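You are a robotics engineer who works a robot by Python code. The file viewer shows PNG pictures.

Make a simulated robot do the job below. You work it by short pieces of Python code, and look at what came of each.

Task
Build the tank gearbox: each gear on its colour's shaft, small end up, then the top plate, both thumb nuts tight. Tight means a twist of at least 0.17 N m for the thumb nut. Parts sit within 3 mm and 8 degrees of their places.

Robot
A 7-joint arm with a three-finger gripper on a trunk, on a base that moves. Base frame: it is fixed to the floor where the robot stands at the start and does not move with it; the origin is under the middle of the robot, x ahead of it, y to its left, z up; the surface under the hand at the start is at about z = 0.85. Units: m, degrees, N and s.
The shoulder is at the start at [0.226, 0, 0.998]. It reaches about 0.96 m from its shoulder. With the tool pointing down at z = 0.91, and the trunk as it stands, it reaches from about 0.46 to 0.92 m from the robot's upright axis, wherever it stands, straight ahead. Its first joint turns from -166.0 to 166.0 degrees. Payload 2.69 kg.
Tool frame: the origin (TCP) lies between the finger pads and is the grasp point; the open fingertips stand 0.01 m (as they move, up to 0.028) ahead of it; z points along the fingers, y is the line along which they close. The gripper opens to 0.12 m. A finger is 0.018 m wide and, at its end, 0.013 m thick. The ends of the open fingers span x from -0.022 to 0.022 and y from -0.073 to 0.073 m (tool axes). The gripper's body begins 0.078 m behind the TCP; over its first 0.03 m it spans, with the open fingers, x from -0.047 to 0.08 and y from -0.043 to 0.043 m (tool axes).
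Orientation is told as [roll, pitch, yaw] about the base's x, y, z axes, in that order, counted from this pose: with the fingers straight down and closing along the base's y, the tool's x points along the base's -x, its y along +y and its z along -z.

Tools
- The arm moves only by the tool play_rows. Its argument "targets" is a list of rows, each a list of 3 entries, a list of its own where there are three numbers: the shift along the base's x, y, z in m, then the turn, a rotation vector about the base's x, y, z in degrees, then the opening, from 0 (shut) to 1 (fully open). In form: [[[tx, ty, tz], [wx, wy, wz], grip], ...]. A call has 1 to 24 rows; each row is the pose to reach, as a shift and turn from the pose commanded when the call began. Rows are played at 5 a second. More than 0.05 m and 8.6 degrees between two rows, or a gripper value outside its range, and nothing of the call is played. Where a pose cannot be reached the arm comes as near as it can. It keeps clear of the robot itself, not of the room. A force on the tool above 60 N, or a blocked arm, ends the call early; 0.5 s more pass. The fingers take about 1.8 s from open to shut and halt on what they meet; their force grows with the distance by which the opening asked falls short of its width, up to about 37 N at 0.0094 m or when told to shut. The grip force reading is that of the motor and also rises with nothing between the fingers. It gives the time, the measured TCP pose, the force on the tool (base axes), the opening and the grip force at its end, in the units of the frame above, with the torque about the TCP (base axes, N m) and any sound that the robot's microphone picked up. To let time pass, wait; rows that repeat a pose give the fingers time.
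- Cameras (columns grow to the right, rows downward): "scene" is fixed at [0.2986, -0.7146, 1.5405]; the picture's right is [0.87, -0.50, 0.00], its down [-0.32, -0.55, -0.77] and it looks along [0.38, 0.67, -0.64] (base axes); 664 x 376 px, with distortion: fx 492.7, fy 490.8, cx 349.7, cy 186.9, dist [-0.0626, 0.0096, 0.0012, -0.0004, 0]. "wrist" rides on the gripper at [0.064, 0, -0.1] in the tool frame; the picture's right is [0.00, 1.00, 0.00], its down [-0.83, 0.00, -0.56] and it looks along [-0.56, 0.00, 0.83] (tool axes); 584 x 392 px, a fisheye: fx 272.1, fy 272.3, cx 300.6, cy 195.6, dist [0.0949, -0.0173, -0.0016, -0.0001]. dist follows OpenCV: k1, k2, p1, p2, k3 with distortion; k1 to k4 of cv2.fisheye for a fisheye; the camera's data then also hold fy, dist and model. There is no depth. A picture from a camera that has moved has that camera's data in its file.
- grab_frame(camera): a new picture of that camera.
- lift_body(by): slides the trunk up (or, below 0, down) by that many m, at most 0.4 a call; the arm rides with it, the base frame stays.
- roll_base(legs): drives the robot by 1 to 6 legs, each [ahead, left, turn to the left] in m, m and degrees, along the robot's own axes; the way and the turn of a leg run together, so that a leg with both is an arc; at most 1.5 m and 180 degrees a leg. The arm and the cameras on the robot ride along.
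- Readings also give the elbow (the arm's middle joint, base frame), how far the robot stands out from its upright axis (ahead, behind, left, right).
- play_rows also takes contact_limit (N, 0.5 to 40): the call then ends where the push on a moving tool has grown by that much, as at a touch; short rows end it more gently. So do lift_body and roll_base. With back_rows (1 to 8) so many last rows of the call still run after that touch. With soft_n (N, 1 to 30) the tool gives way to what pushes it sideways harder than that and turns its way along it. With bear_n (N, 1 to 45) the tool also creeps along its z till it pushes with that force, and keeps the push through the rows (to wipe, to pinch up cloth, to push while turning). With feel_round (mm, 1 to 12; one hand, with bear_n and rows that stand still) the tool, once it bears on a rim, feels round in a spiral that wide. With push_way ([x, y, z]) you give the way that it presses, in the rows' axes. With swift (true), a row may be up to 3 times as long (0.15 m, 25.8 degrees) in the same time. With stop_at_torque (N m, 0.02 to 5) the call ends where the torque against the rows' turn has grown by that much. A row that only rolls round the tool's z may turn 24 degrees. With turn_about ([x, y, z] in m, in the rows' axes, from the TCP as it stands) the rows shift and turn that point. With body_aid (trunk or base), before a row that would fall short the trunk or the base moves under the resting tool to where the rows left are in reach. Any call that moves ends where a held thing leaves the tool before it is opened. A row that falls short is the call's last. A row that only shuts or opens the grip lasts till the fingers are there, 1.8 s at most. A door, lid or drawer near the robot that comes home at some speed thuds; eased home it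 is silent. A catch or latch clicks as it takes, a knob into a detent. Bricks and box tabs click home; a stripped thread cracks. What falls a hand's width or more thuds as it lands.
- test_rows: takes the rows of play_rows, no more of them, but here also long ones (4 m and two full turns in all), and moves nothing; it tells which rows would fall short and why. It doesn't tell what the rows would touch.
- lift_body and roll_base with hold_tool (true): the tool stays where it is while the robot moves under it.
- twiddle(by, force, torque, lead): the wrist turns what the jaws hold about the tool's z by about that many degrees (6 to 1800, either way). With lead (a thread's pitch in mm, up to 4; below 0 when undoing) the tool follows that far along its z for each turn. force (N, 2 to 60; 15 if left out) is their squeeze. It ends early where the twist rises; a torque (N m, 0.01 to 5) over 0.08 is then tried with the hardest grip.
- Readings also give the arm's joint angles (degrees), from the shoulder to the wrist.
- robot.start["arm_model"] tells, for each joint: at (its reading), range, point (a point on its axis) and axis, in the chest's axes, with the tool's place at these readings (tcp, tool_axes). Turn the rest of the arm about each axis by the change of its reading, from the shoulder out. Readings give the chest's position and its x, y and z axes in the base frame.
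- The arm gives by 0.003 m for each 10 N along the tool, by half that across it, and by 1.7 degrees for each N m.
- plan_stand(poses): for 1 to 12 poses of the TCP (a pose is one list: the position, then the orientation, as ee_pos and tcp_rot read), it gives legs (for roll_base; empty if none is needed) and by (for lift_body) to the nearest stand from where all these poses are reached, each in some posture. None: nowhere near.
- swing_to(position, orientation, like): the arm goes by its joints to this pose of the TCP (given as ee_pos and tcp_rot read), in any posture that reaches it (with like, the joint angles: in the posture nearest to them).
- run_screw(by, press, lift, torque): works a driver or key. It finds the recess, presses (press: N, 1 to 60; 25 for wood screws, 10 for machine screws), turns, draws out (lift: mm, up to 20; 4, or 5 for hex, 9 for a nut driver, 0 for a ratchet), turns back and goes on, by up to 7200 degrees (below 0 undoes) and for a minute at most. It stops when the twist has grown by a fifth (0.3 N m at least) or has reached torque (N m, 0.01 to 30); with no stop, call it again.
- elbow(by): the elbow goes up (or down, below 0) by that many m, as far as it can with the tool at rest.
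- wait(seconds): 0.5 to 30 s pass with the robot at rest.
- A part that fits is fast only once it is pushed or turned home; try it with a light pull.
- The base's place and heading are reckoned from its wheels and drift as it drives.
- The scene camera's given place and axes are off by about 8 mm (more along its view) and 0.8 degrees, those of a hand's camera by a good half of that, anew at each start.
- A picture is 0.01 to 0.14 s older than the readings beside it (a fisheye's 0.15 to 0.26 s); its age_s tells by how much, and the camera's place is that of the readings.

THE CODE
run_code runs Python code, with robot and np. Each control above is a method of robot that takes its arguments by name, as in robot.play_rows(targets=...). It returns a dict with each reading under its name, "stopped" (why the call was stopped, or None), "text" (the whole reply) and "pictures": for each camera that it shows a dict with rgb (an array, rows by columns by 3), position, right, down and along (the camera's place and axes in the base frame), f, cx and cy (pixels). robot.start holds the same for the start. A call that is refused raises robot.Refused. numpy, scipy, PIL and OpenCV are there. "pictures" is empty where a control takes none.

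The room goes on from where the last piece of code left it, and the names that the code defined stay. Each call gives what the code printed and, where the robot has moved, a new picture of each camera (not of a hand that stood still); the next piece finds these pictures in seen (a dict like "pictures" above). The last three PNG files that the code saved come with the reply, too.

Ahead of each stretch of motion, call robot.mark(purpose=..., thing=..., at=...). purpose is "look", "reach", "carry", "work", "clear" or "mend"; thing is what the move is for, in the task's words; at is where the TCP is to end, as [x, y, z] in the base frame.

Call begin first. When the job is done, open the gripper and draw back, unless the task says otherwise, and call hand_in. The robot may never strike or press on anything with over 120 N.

Request:
begin()

```text
The code runs in /workdir/runs/start0.
t: 0.0
ee_pos: [0.5264, 0.2269, 1.1263]
tcp_rot: [0.0, 0.0, 0.0]
contact_force: [0.2, -0.3, -0.1]
moment: [-0.03, 0.0, -0.03]
finger_gap: 0.1201
grip_force: 0.1
joint angles: [22.5, 118.6, -55.1, 98.5, -52.7, 115.2, -86.2]
elbow: [0.5192, -0.0916, 1.1857]
trunk travel left (down, up): [-0.575, 0.038]
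robot x, y, heading: [0.0002, -0.0007, -0.1]
stands out: [0.603, 0.306, 0.309, 0.306]
chest position: [0.1263, -0.0003, 0.9989]
chest axes: [[1.0, 0.0, 0.0], [0.0, 1.0, 0.0], [0.0, 0.0, 1.0]]
at 0 s; pictures: scene, wrist
```

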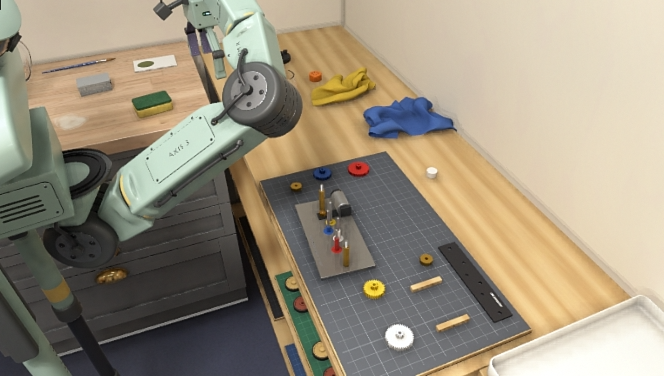

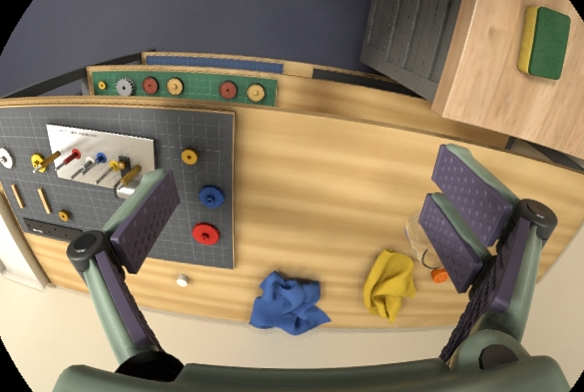

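```python
import cv2, json
from PIL import Image
print(robot.start.keys())
for k,v in robot.start.items():
    if k!='pictures': print(k, v)
for c,p in robot.start['pictures'].items():
    print(c, {k:(v if k!='rgb' else v.shape) for k,v in p.items()})
def crop(p, box, s, name):
    im=Image.fromarray(p['rgb']).crop(box)
    im=im.resize((im.width*s, im.height*s), Image.BICUBIC)
    im.save(name)
crop(robot.start['pictures']['scene'], (250,140,540,376), 4, 'a.png')
crop(robot.start['pictures']['wrist'], (0,60,290,290), 4, 'b.png')
```

```text
dict_keys(['stopped', 'text', 't', 'ee_pos', 'tcp_rot', 'contact_force', 'moment', 'finger_gap', 'grip_force', 'joint angles', 'elbow', 'trunk travel left (down, up)', 'robot x, y, heading', 'stands out', 'chest position', 'chest axes', 'pictures', 'arm_model'])
stopped None
text t: 0.0
ee_pos: [0.5264, 0.2269, 1.1263]
tcp_rot: [0.0, 0.0, 0.0]
contact_force: [0.2, -0.3, -0.1]
moment: [-0.03, 0.0, -0.03]
finger_gap: 0.1201
grip_force: 0.1
joint angles: [22.5, 118.6, -55.1, 98.5, -52.7, 115.2, -86.2]
elbow: [0.5192, -0.0916, 1.1857]
trunk travel left (down, up): [-0.575, 0.038]
robot x, y, heading: [0.0002, -0.0007, -0.1]
stands out: [0.603, 0.306, 0.309, 0.306]
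chest position: [0.1263, -0.0003, 0.9989]
chest axes: [[1.0, 0.0, 0.0], [0.0, 1.0, 0.0], [0.0, 0.0, 1.0]]
t 0.0
ee_pos [0.5264, 0.2269, 1.1263]
tcp_rot [0.0, 0.0, 0.0]
contact_force [0.2, -0.3, -0.1]
moment [-0.03, 0.0, -0.03]
finger_gap 0.1201
grip_force 0.1
joint angles [22.5, 118.6, -55.1, 98.5, -52.7, 115.2, -86.2]
elbow [0.5192, -0.0916, 1.1857]
trunk travel left (down, up) [-0.575, 0.038]
robot x, y, heading [0.0002, -0.0007, -0.1]
stands out [0.603, 0.306, 0.309, 0.306]
chest position [0.1263, -0.0003, 0.9989]
chest axes [[1.0, 0.0, 0.0], [0.0, 1.0, 0.0], [0.0, 0.0, 1.0]]
arm_model {'at': [22.55, 118.63, -55.06, 98.51, -52.69, 115.16, -86.23], 'range': [[-164.0, 164.0], [-66.0, 124.0], [-147.0, 147.0], [2.0, 147.0], [-164.0, 164.0], [-115.0, 115.0], [-172.0, 172.0]], 'point': [[0.1, 0.0, 0.1], [0.1, 0.0, 0.0], [0.1875, -0.0363, 0.0518], [0.394, -0.0907, 0.1902], [0.4157, 0.006, 0.2587], [0.4011, 0.227, 0.363], [0.4011, 0.2271, 0.293]], 'axis': [[0.0, 0.0, -1.0], [-0.3835, -0.9236, 0.0], [0.8106, -0.3366, 0.4792], [-0.5824, -0.3782, 0.7195], [-0.0597, 0.9027, 0.4262], [-0.9978, -0.066, -0.0001], [0.0, 0.0011, -1.0]], 'slides': [False, False, False, False, False, False, False], 'tcp': [0.4011, 0.2272, 0.1276], 'tool_axes': [[-1.0, -0.0002, 0.0], [-0.0002, 1.0, 0.0011], [0.0, 0.0011, -1.0]]}
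scene {'position': array([ 0.2986, -0.7146,  1.5405]), 'right': array([ 0.867 , -0.4983,  0.    ]), 'down': array([-0.3182, -0.5538, -0.7695]), 'along': array([ 0.3834,  0.6671, -0.6387]), 'f': 492.7, 'cx': 349.7, 'cy': 186.9, 'fy': 490.8, 'dist': array([-0.0626,  0.0096,  0.0012, -0.0004,  0.    ]), 'model': 'radial', 'age_s': 0.137, 'rgb': (376, 664, 3)}
wrist {'position': array([0.4638, 0.2277, 1.2252]), 'right': array([-4.6e-03,  1.0e+00,  5.0e-04]), 'down': array([0.8316, 0.0035, 0.5553]), 'along': array([ 0.5553,  0.003 , -0.8316]), 'f': 272.1, 'cx': 300.6, 'cy': 195.6, 'fy': 272.3, 'dist': array([ 0.0949, -0.0173, -0.0016, -0.0001]), 'model': 'fisheye', 'age_s': 0.239, 'rgb': (392, 584, 3)}
at 0 s; pictures: a.png, b.png
```

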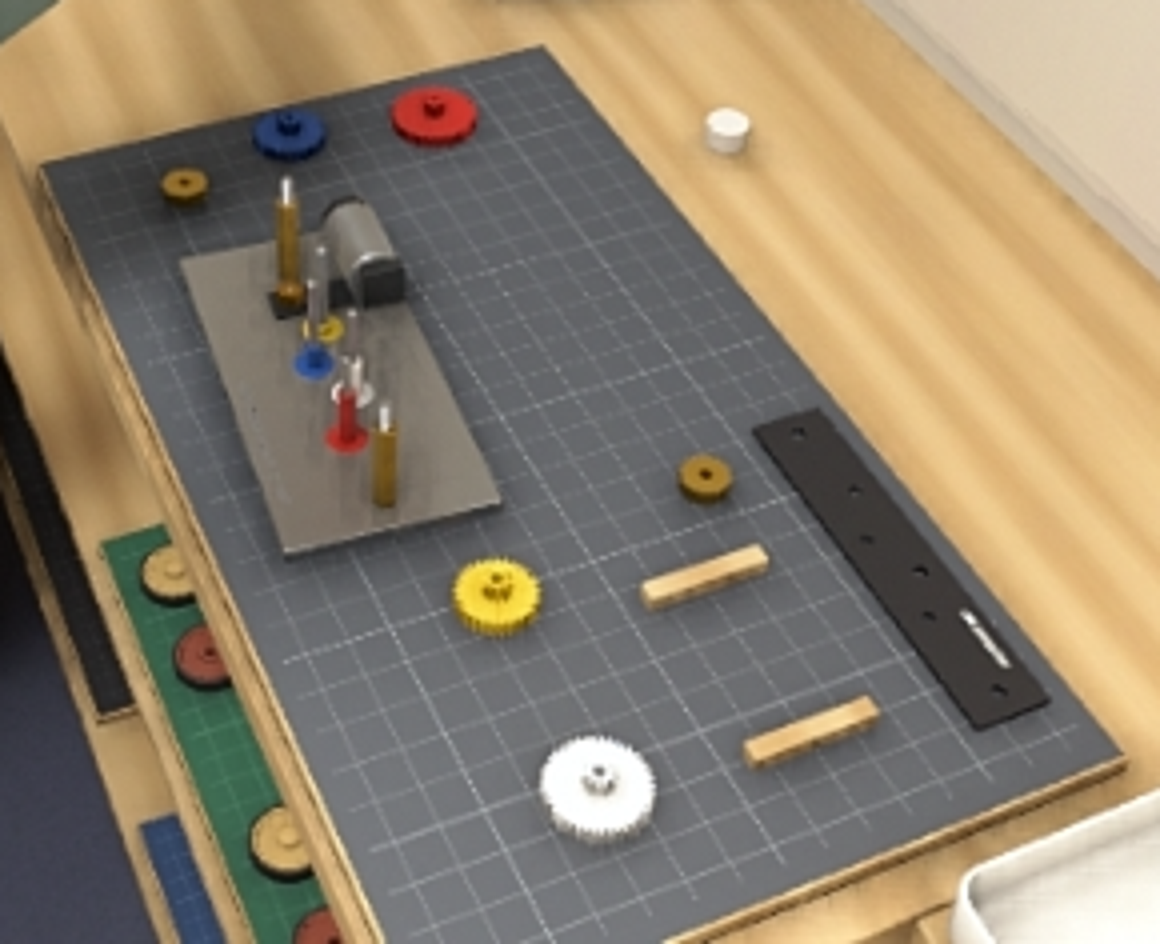

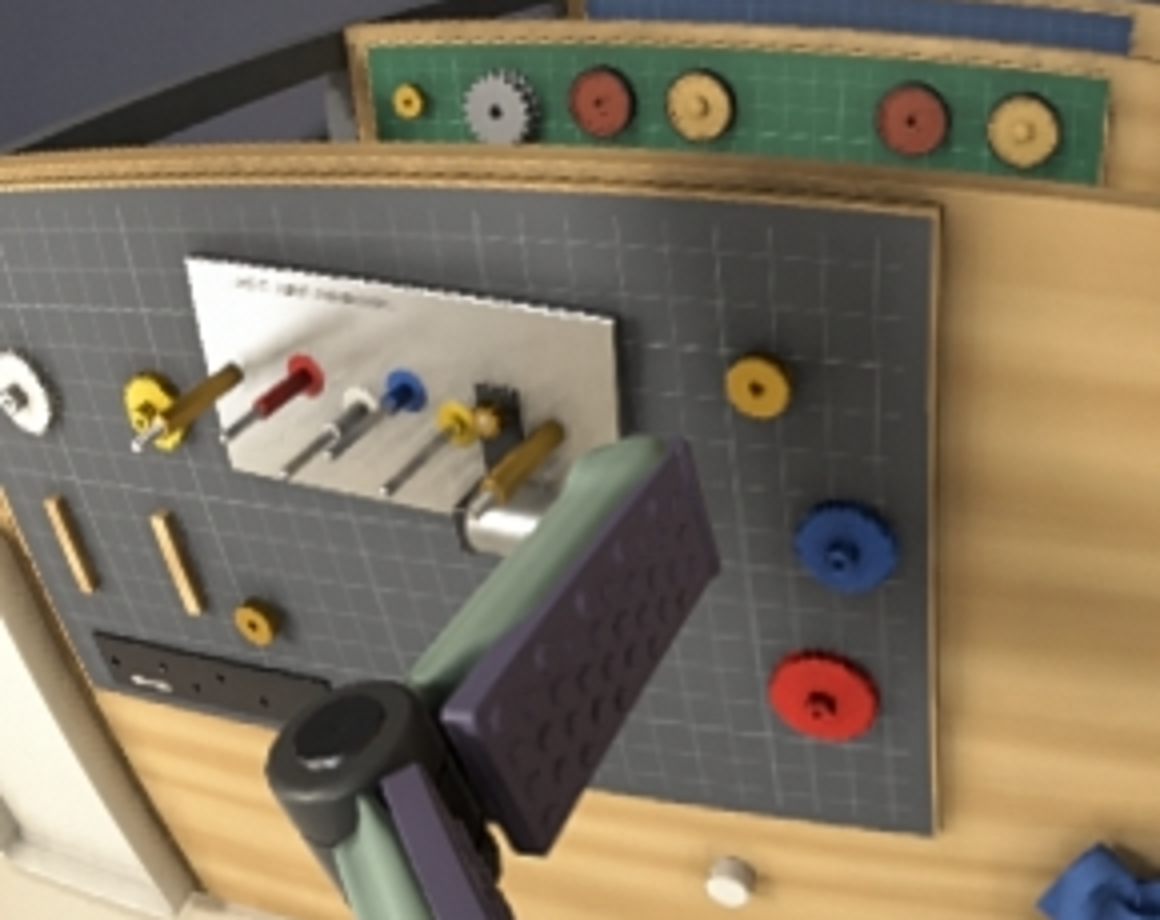

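```python
from scipy.spatial.transform import Rotation as Rot
from scipy.optimize import least_squares
def K(p): return np.array([[p['f'],0,p['cx']],[0,p['fy'],p['cy']],[0,0,1.]])
def Rc(p):
    R=np.array([p['right'],p['down'],p['along']],float)
    u,s,vt=np.linalg.svd(R); return u@vt
def proj(p,X):
    X=np.atleast_2d(np.array(X,float)); c=(X-np.array(p['position']))@Rc(p).T
    if p['model']=='fisheye':
        r=np.hypot(c[:,0],c[:,1]); th=np.arctan2(r,c[:,2]); k=p['dist']
        td=th*(1+k[0]*th**2+k[1]*th**4+k[2]*th**6+k[3]*th**8)
        s=td/np.maximum(r,1e-12)
        return np.stack([p['f']*c[:,0]*s+p['cx'],p['fy']*c[:,1]*s+p['cy']],1)
    uv,_=cv2.projectPoints(c.reshape(-1,1,3),np.zeros(3),np.zeros(3),K(p),np.array(p['dist'],float))
    return uv.reshape(-1,2)
def ray(p,uv):
    uv=np.atleast_2d(np.array(uv,float))
    if p['model']=='fisheye':
        x=(uv[:,0]-p['cx'])/p['f']; y=(uv[:,1]-p['cy'])/p['fy']; td=np.hypot(x,y); th=td.copy(); k=p['dist']
        for _ in range(20):
            f=th*(1+k[0]*th**2+k[1]*th**4+k[2]*th**6+k[3]*th**8)-td
            th-=f/(1+3*k[0]*th**2+5*k[1]*th**4+7*k[2]*th**6+9*k[3]*th**8)
        s=np.sin(th)/np.maximum(td,1e-12)
        d=np.stack([x*s,y*s,np.cos(th)],1)
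    else:
        n=cv2.undistortPoints(uv.reshape(-1,1,2),K(p),np.array(p['dist'],float)).reshape(-1,2)
        d=np.c_[n,np.ones(len(n))]; d/=np.linalg.norm(d,axis=1)[:,None]
    return d@Rc(p)
def onz(p,uv,z):
    d=ray(p,uv); o=np.array(p['position']); t=(z-o[2])/d[:,2]
    return np.squeeze(o+d*t[:,None])
def tri(obs):
    A=np.zeros((3,3)); b=np.zeros(3)
    for p,uv in obs:
        d=ray(p,uv)[0]; M=np.eye(3)-np.outer(d,d); A+=M; b+=M@np.array(p['position'])
    X=np.linalg.solve(A,b)
    return X,[np.round(proj(p,X)[0]-np.array(uv),1) for p,uv in obs]
np.set_printoptions(precision=4,suppress=True,linewidth=150)
S0=robot.start['pictures']['scene']; W0=robot.start['pictures']['wrist']
def s(u,v): return (250+(u+.5)/4-.5,140+(v+.5)/4-.5)
def w(u,v): return ((u+.5)/4-.5,60+(v+.5)/4-.5)
pts={'nutA':((184,182),(757,388)),'blue':((289,119),(840,557)),'red':((434,102),(820,705)),'nutB':((705,474),(252,625)),
'yellow':((497,579),(143,415)),'white':((599,772),(8,397)),'matc1':((42,166),(935,210)),'matc2':((543,46),(934,832)),
'base1':((182,260),(614,320)),'base2':((286,552),(187,258)),'base3':((499,501),(232,467)),'post2top':((385,406),(137,445)),
'redbase':((346,437),(305,375)),'bluebase':((314,362),(404,390)),'yelbase':((323,329),(457,423)),'plh1':((999,690),(116,661)),'plc':((976,727),(94,631)),'cap':((727,122),(729,886))}
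for k,(a,b) in pts.items():
    X,e=tri([(S0,s(*a)),(W0,w(*b))]); print(k,X,e)
def topview(p,x0,x1,y0,y1,z,res,name=None):
    xs=np.arange(x0,x1,res); ys=np.arange(y0,y1,res)
    XX,YY=np.meshgrid(xs,ys,indexing='ij')
    uv=proj(p,np.c_[XX.ravel(),YY.ravel(),np.full(XX.size,z)]).astype(np.float32).reshape(len(xs),len(ys),2)
    im=cv2.remap(p['rgb'],uv[...,0],uv[...,1],cv2.INTER_CUBIC)
    if name: Image.fromarray(im).save(name)
    return im
topview(S0,0.45,0.9,-0.5,0.2,0.86,0.0005,'a.png');
topview(W0,0.45,0.9,-0.5,0.2,0.86,0.0005,'b.png');
crop(S0,(300,175,375,280),12,'c.png')
```

```text
nutA [0.6203 0.0614 0.8643] [array([ 4.6, -3.6]), array([-0.3, -8.5])]
blue [0.6942 0.082  0.8673] [array([ 4. , -4.1]), array([-0.5, -8. ])]
red [0.7736 0.057  0.8676] [array([ 3.5, -4.6]), array([-0.6, -7.5])]
nutB [ 0.7347 -0.2547  0.872 ] [array([ 5. , -5.5]), array([-0.4, -6.7])]
yellow [ 0.6159 -0.2632  0.8737] [array([ 4.9, -3.9]), array([-0.4, -5.8])]
white [ 0.5978 -0.3677  0.8773] [array([ 5.4, -4.2]), array([-0.4, -5.4])]
matc1 [0.5629 0.1329 0.8451] [array([ 4. , -2.3]), array([ 0.1, -7.3])]
matc2 [0.8704 0.0915 0.8534] [array([ 3.1, -5.1]), array([-0.9, -7.1])]
base1 [0.5927 0.0062 0.8607] [array([ 4.7, -3.3]), array([-0.3, -7.8])]
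base2 [ 0.547  -0.2005  0.8667] [array([ 5.5, -3.4]), array([-0.4, -6.6])]
base3 [ 0.6459 -0.2202  0.8679] [array([ 5.5, -4.8]), array([-0.4, -7.1])]
post2top [ 0.6007 -0.1952  0.9297] [array([ 5.6, -4.6]), array([-0.5, -7.9])]
redbase [ 0.6043 -0.1514  0.8669] [array([ 5.2, -4. ]), array([-0.4, -7.3])]
bluebase [ 0.6146 -0.0993  0.8665] [array([ 4.9, -3.8]), array([-0.4, -7.3])]
yelbase [ 0.631  -0.0786  0.8648] [array([ 4.9, -4. ]), array([-0.4, -7.7])]
plh1 [ 0.7729 -0.4099  0.8653] [array([ 5.4, -6.1]), array([-0.3, -5.8])]
plc [ 0.7527 -0.4186  0.8638] [array([ 5.5, -6. ]), array([-0.3, -5.8])]
cap [ 0.916  -0.031   0.8598] [array([ 3.2, -5.5]), array([-0.7, -6.6])]
at 0 s; pictures: a.png, b.png, c.png
```

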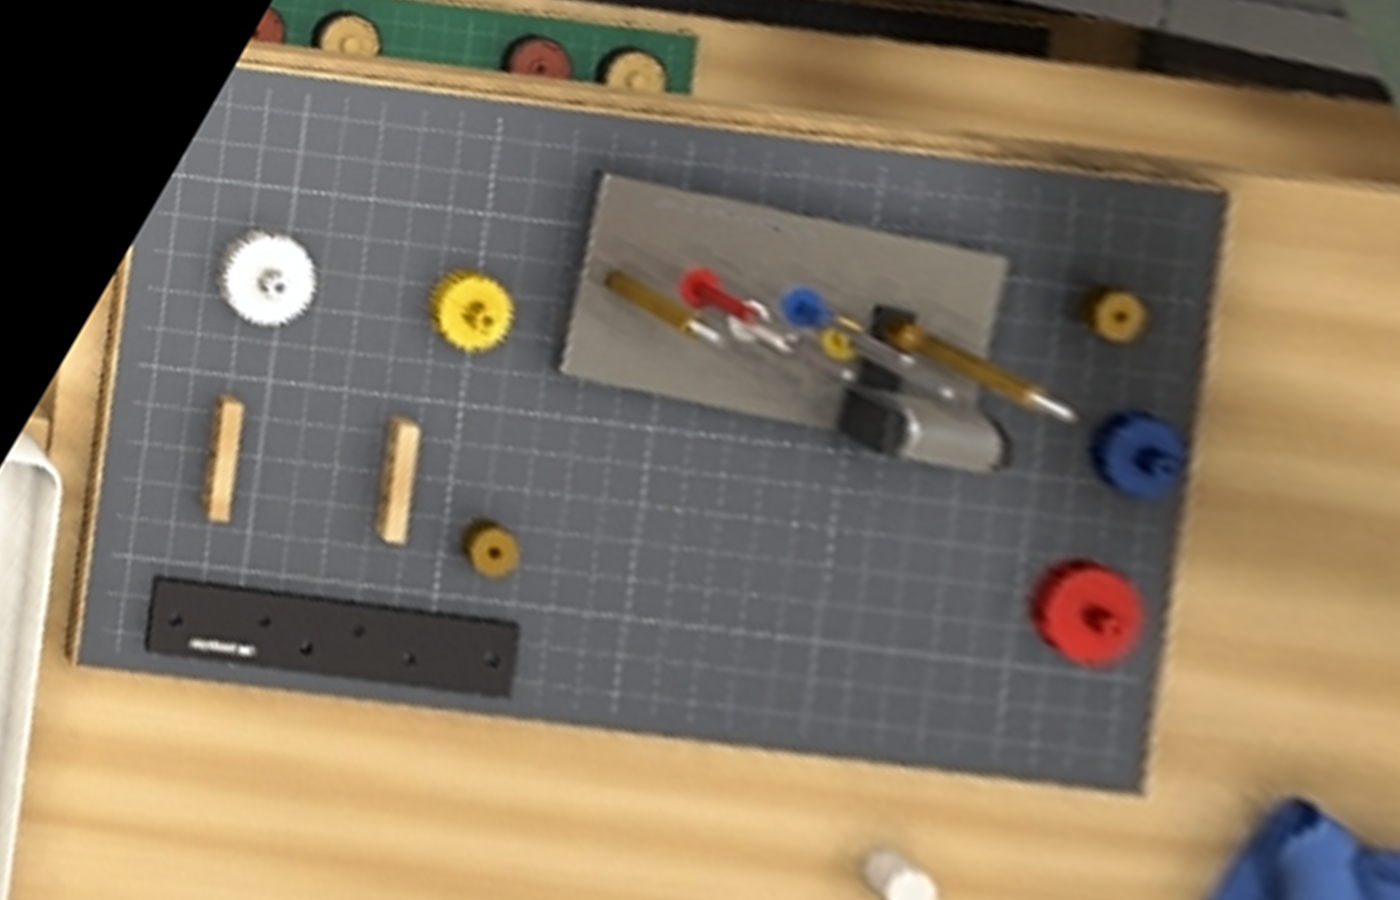

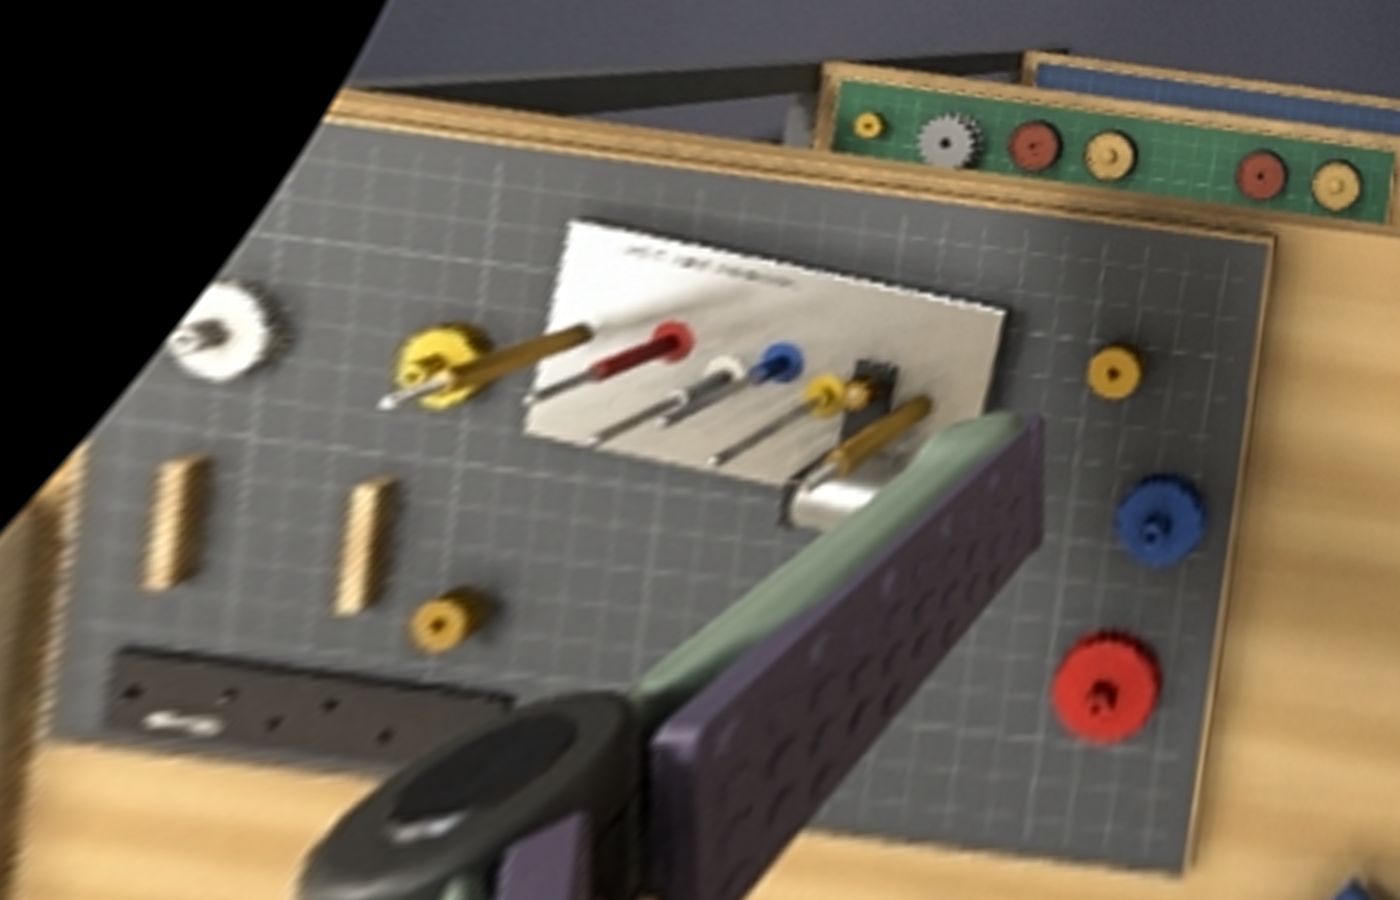

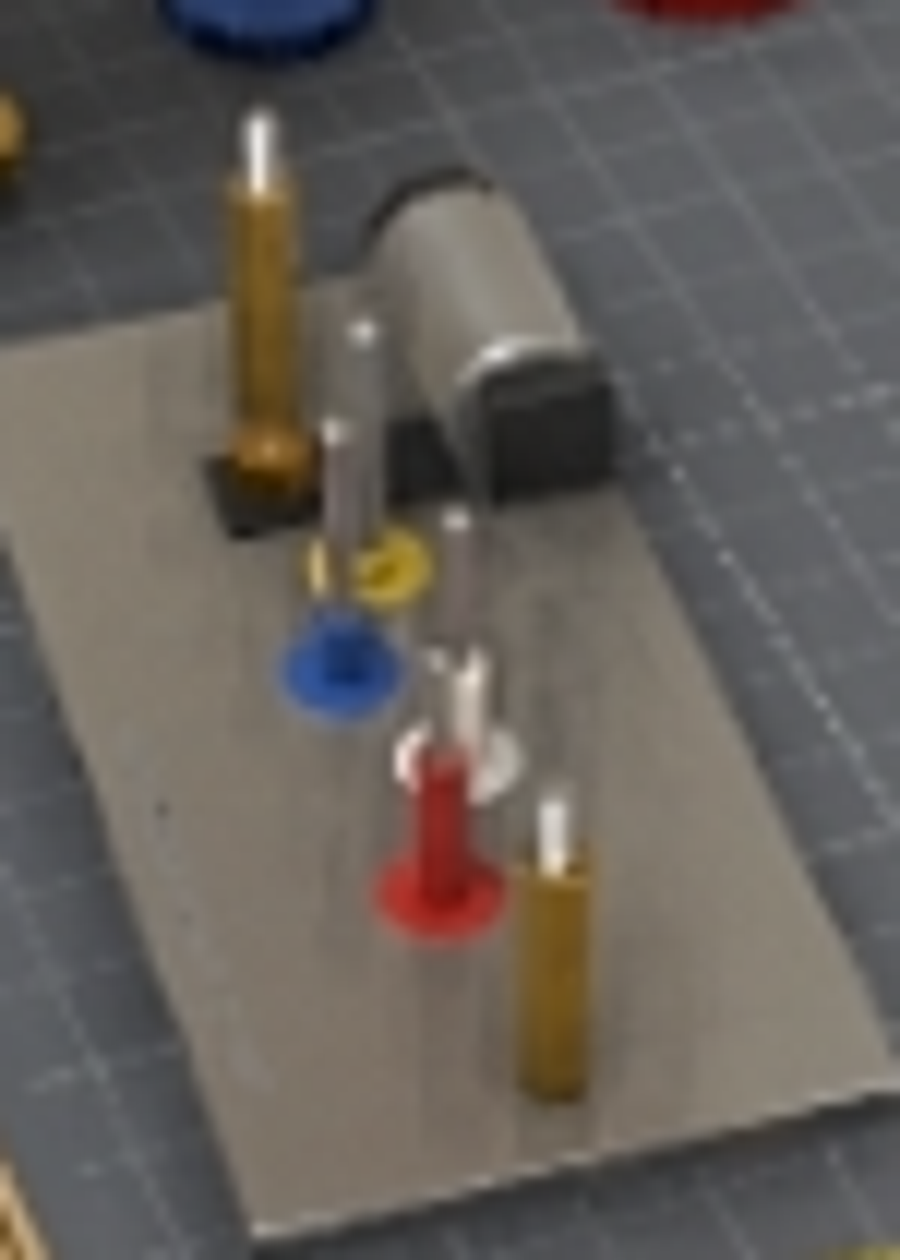

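```python
R0=np.diag([-1.,1,-1])
def Rof(rpy): return Rot.from_euler('xyz',rpy,degrees=True)
class St: pass
st=St(); st.p=np.array(robot.start['ee_pos']); st.R=Rof(robot.start['tcp_rot']); st.g=1.0; st.last=robot.start
LOG=[]
def log(r,tag):
    st.last=r
    LOG.append(dict(tag=tag,pos=np.array(r['ee_pos']),rot=np.array(r['tcp_rot']),gap=r['finger_gap'],pics=r.get('pictures',{}),r={k:v for k,v in r.items() if k!='pictures'}))
    return len(LOG)-1
log(robot.start,'start')
def show(r):
    print({k:r.get(k) for k in ['t','ee_pos','tcp_rot','contact_force','moment','finger_gap','grip_force','joint angles','stopped']})
def mkrows(way,vmax=0.04,wmax=7.5,nmin=2,ease=True):
    # way: list of (pos, yaw(unwrapped, deg), grip[, roll,pitch]); smooth path from the commanded pose
    P=[st.p.copy()]+[np.array(a[0],float) for a in way]
    e0=st.e.copy()
    E=[e0]+[np.array([a[3] if len(a)>3 else 0,a[4] if len(a)>4 else 0,a[1]],float) for a in way]
    G=[st.g]+[a[2] for a in way]
    L=[0]
    for i in range(1,len(P)):
        L.append(L[-1]+max(np.linalg.norm(P[i]-P[i-1])/vmax,np.linalg.norm(E[i]-E[i-1])/wmax,1e-3))
    from scipy.interpolate import PchipInterpolator
    f=PchipInterpolator(L,np.c_[np.array(P),np.array(E),G])
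    n=max(nmin,int(np.ceil(L[-1]))+(2 if ease else 0))
    while True:
        t=np.arange(1,n+1)/n
        if ease and n>=4:
            v=np.minimum(1,np.minimum(np.arange(n)+0.75,n-np.arange(n)-0.25)/2.25); t=np.cumsum(v)/v.sum()
        q=f(t*L[-1]); qq=np.vstack([f(0),q])
        if np.linalg.norm(np.diff(qq[:,:3],axis=0),axis=1).max()<0.049 and np.linalg.norm(np.diff(qq[:,3:6],axis=0),axis=1).max()<8.4: break
        n+=1
    return q
st.e=np.array([0.,0,0])
def torows(q):
    rows=[]
    for a in q:
        rv=(Rof(a[3:6])*Rof(st.e).inv()).as_rotvec(degrees=True)
        rows.append([[float(x) for x in a[:3]-st.p],[float(x) for x in rv],float(np.clip(a[6],0,1))])
    return rows
def play(q,tag='',**kw):
    q=np.array(q)
    for i in range(0,len(q),24):
        c=q[i:i+24]
        r=robot.play_rows(targets=torows(c),**kw)
        st.p=c[-1,:3].copy(); st.e=c[-1,3:6].copy(); st.g=float(c[-1,6])
        k=log(r,tag)
        if r['stopped'] or kw.get('bear_n'):
            sync(r); print(r['text']); break
    print('log',k,tag); show(r)
    return r
def sync(r):
    st.p=np.array(r['ee_pos']); e=np.array(r['tcp_rot'],float); e[2]+=360*np.round((st.e[2]-e[2])/360); st.e=e
def go(way,tag='',vmax=0.04,wmax=7.5,nmin=2,**kw):
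    return play(mkrows(way,vmax,wmax,nmin),tag,**kw)
q=mkrows([((0.60,0.10,1.06),-40,1),((0.63,-0.03,1.02),-85,1),((0.63,-0.14,0.99),-102,1),((0.63,-0.265,0.93),-102,1)])
print(len(q)); print(robot.test_rows(targets=torows(q))['text'])
```

```text
20
every row is in reach
at 0 s; pictures: scene, wrist
```

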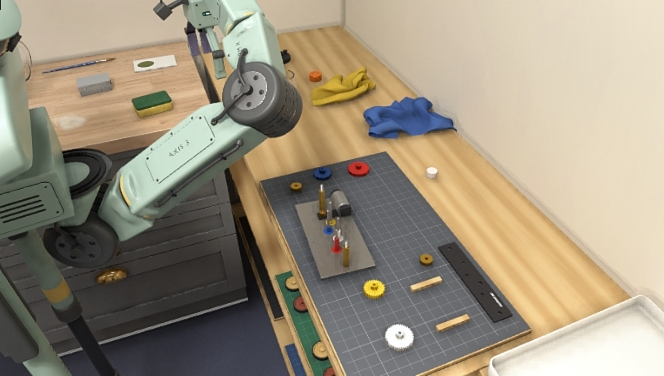

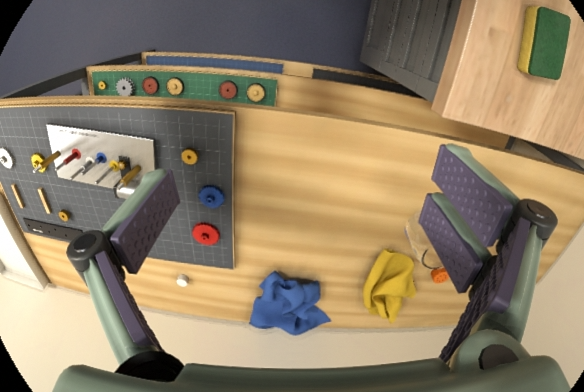

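```python
robot.mark(purpose="reach",thing="yellow gear",at=[0.63,-0.265,0.87])
r=go([((0.605,0.02,1.02),-52,1)],'way1')
p=r['pictures']['wrist']; print({k:v for k,v in p.items() if k!='rgb'})
crop(p,(100,0,500,300),3,'a.png')
```

```text
log 1 way1
{'t': 2.2, 'ee_pos': [0.6065, 0.0202, 1.0197], 'tcp_rot': [-0.1, 0.0, -51.8], 'contact_force': [0.6, 0.2, -0.8], 'moment': [0.01, 0.07, -0.02], 'finger_gap': 0.1201, 'grip_force': 0.0, 'joint angles': [58.9, 109.8, -61.7, 112.2, -59.8, 106.7, -65.3], 'stopped': None}
Traceback (most recent call last):
  File "code4", line 4, in <module>
    p=r['pictures']['wrist']; print({k:v for k,v in p.items() if k!='rgb'})
      ~~~~~~~~~~~~~^^^^^^^^^
KeyError: 'wrist'
at 2 s; pictures: scene, wrist
```

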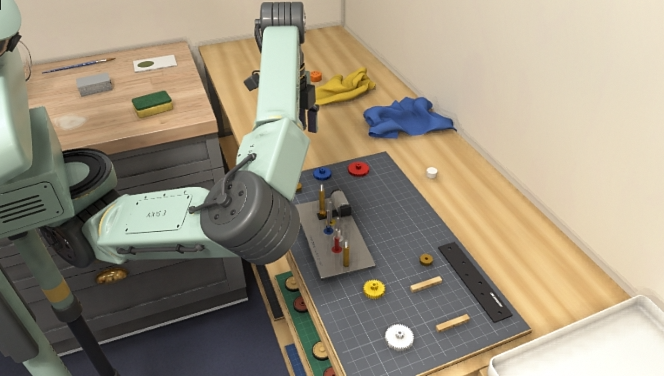

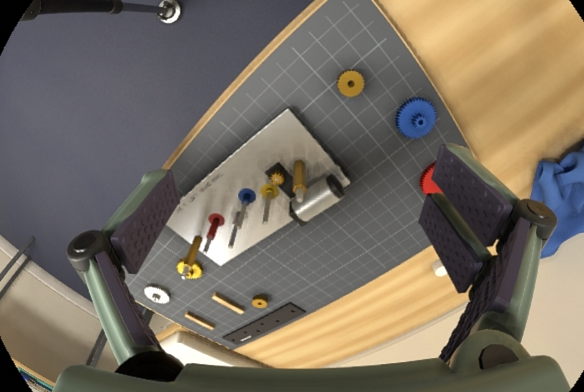

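```python
PICS={}
def snap(name,cam='wrist',n=3):
    rs=[robot.grab_frame(camera=cam) for _ in range(n)]
    p=dict(rs[-1]['pictures'][cam]); 
    p['rgb']=np.clip(np.mean([r['pictures'][cam]['rgb'].astype(float) for r in rs],0)+.5,0,255).astype(np.uint8)
    rr=rs[-1] if 'ee_pos' in rs[-1] else st.last
    p['tcp']=np.array(rr['ee_pos']); p['rot']=np.array(rr['tcp_rot']); p['gap']=rr['finger_gap']; p['joints']=rr['joint angles']
    PICS[name]=p
    if cam=='wrist':
        Rt=Rof(p['rot']).as_matrix()@R0
        print(name,'tcp',p['tcp'],p['rot'],'mount',Rt.T@(p['position']-p['tcp']),(Rc(p)@Rt).ravel())
    return p
r=robot.grab_frame(camera='wrist'); print(r['text'], r.keys())
p=snap('w1')
W0=dict(W0); W0['tcp']=np.array(robot.start['ee_pos']); W0['rot']=np.zeros(3); PICS['w0']=W0
crop(p,(150,90,370,290),6,'a.png')
crop(p,(320,55,460,205),7,'b.png')
```

```text
taken dict_keys(['stopped', 'text', 'taken', 'pictures'])
w1 tcp [0.6065 0.0202 1.0197] [ -0.1   0.  -51.8] mount [ 0.0627 -0.0005 -0.0999] [ 0.0047  1.      0.     -0.8315  0.004  -0.5555 -0.5555  0.0026  0.8315]
at 2 s; pictures: a.png, b.png
```

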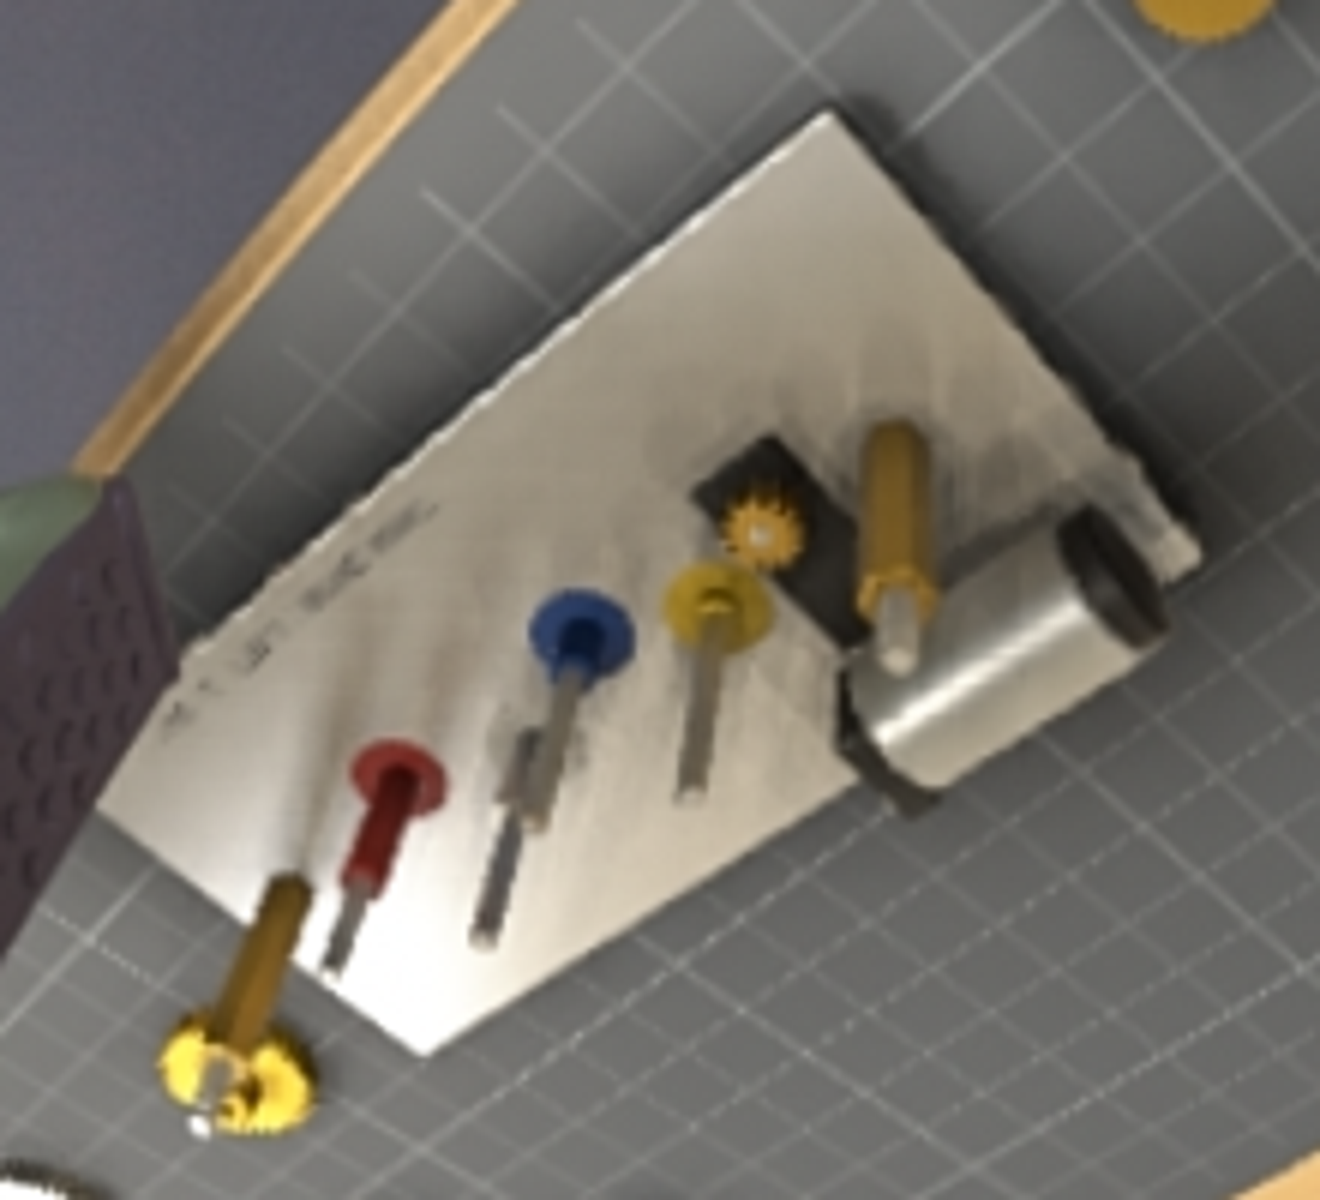

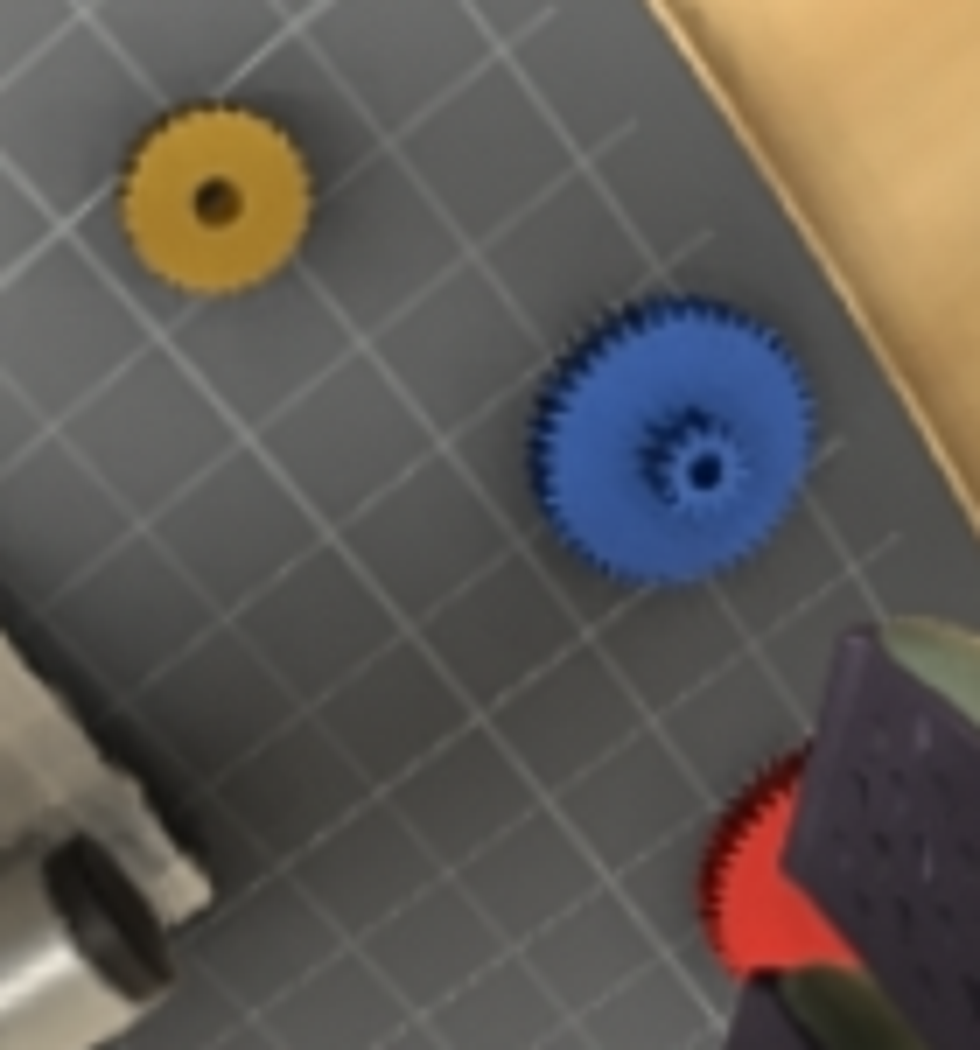

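```python
r=go([((0.62,-0.075,0.985),-85,1)],'way2')
p=snap('w2')
crop(p,(180,10,430,290),5,'a.png')
```

```text
log 2 way2
{'t': 4.0, 'ee_pos': [0.6205, -0.074, 0.9837], 'tcp_rot': [0.2, 0.1, -84.7], 'contact_force': [0.5, 0.6, -0.1], 'moment': [-0.03, 0.03, 0.01], 'finger_gap': 0.1201, 'grip_force': 0.0, 'joint angles': [72.0, 108.6, -67.1, 112.6, -63.5, 102.4, -47.7], 'stopped': None}
w2 tcp [ 0.6205 -0.074   0.9837] [  0.2   0.1 -84.7] mount [ 0.0638 -0.0008 -0.0999] [ 0.0025  1.      0.0012 -0.8322  0.0027 -0.5545 -0.5545  0.0004  0.8322]
at 4 s; pictures: scene, wrist, a.png
```

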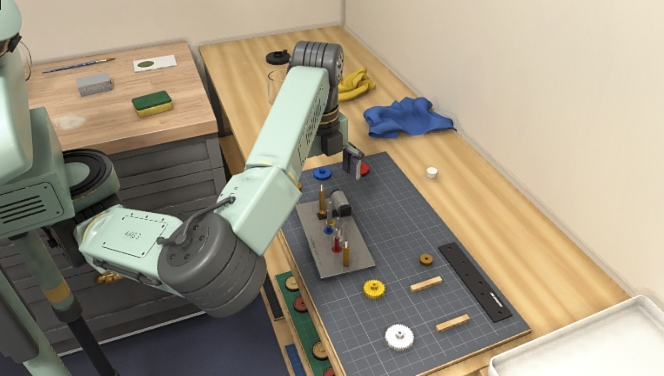

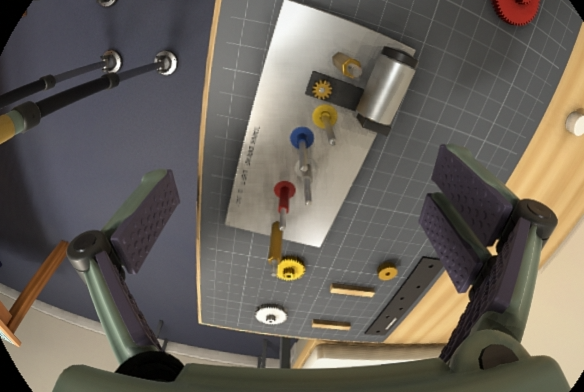

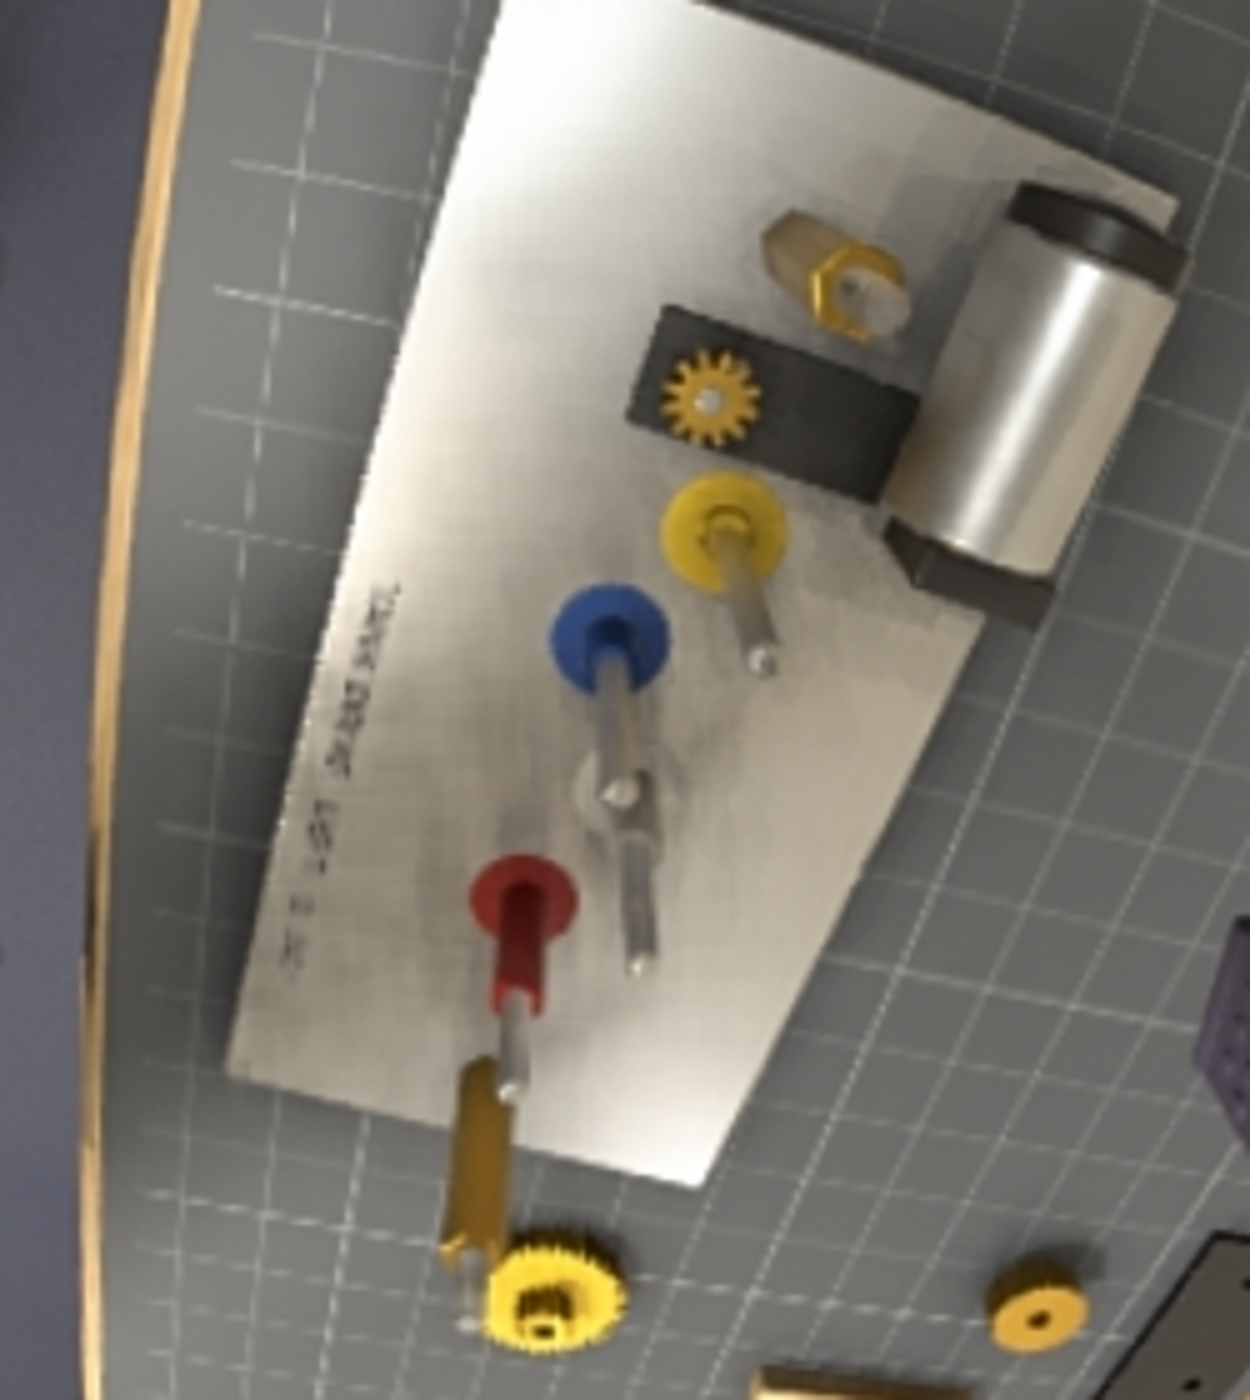

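```python
print(st.last['text'])
r=go([((0.623,-0.175,0.972),-108,1)],'way3')
print(r['elbow'])
p=snap('w3')
crop(p,(180,0,430,280),5,'a.png')
```

```text
t: 4.0
ee_pos: [0.6205, -0.074, 0.9837]
tcp_rot: [0.2, 0.1, -84.7]
contact_force: [0.5, 0.6, -0.1]
moment: [-0.03, 0.03, 0.01]
finger_gap: 0.1201
grip_force: 0.0
joint angles: [72.0, 108.6, -67.1, 112.6, -63.5, 102.4, -47.7]
elbow: [0.3625, -0.3066, 1.1229]
joints allow a turn about the tool's z of: [50.0, -130.0]
trunk travel left (down, up): [-0.575, 0.038]
robot x, y, heading: [0.0002, -0.0007, -0.1]
stands out: [0.703, 0.306, 0.306, 0.383]
chest position: [0.1255, 0.0006, 0.997]
chest axes: [[1.0, 0.0, -0.0001], [0.0, 1.0, 0.0001], [0.0001, -0.0001, 1.0]]
log 3 way3
{'t': 5.6, 'ee_pos': [0.6235, -0.1743, 0.9708], 'tcp_rot': [-0.1, 0.3, -107.7], 'contact_force': [0.0, 0.0, 0.2], 'moment': [0.02, -0.02, -0.01], 'finger_gap': 0.1201, 'grip_force': 0.0, 'joint angles': [81.4, 107.4, -70.5, 107.7, -66.8, 102.1, -40.4], 'stopped': None}
[0.3089, -0.3298, 1.1156]
w3 tcp [ 0.6235 -0.1743  0.9708] [  -0.1    0.3 -107.7] mount [ 0.0656 -0.0006 -0.0998] [ 0.0018  1.      0.0001 -0.8311  0.0016 -0.5561 -0.5561  0.0009  0.8311]
at 6 s; pictures: scene, wrist, a.png
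```

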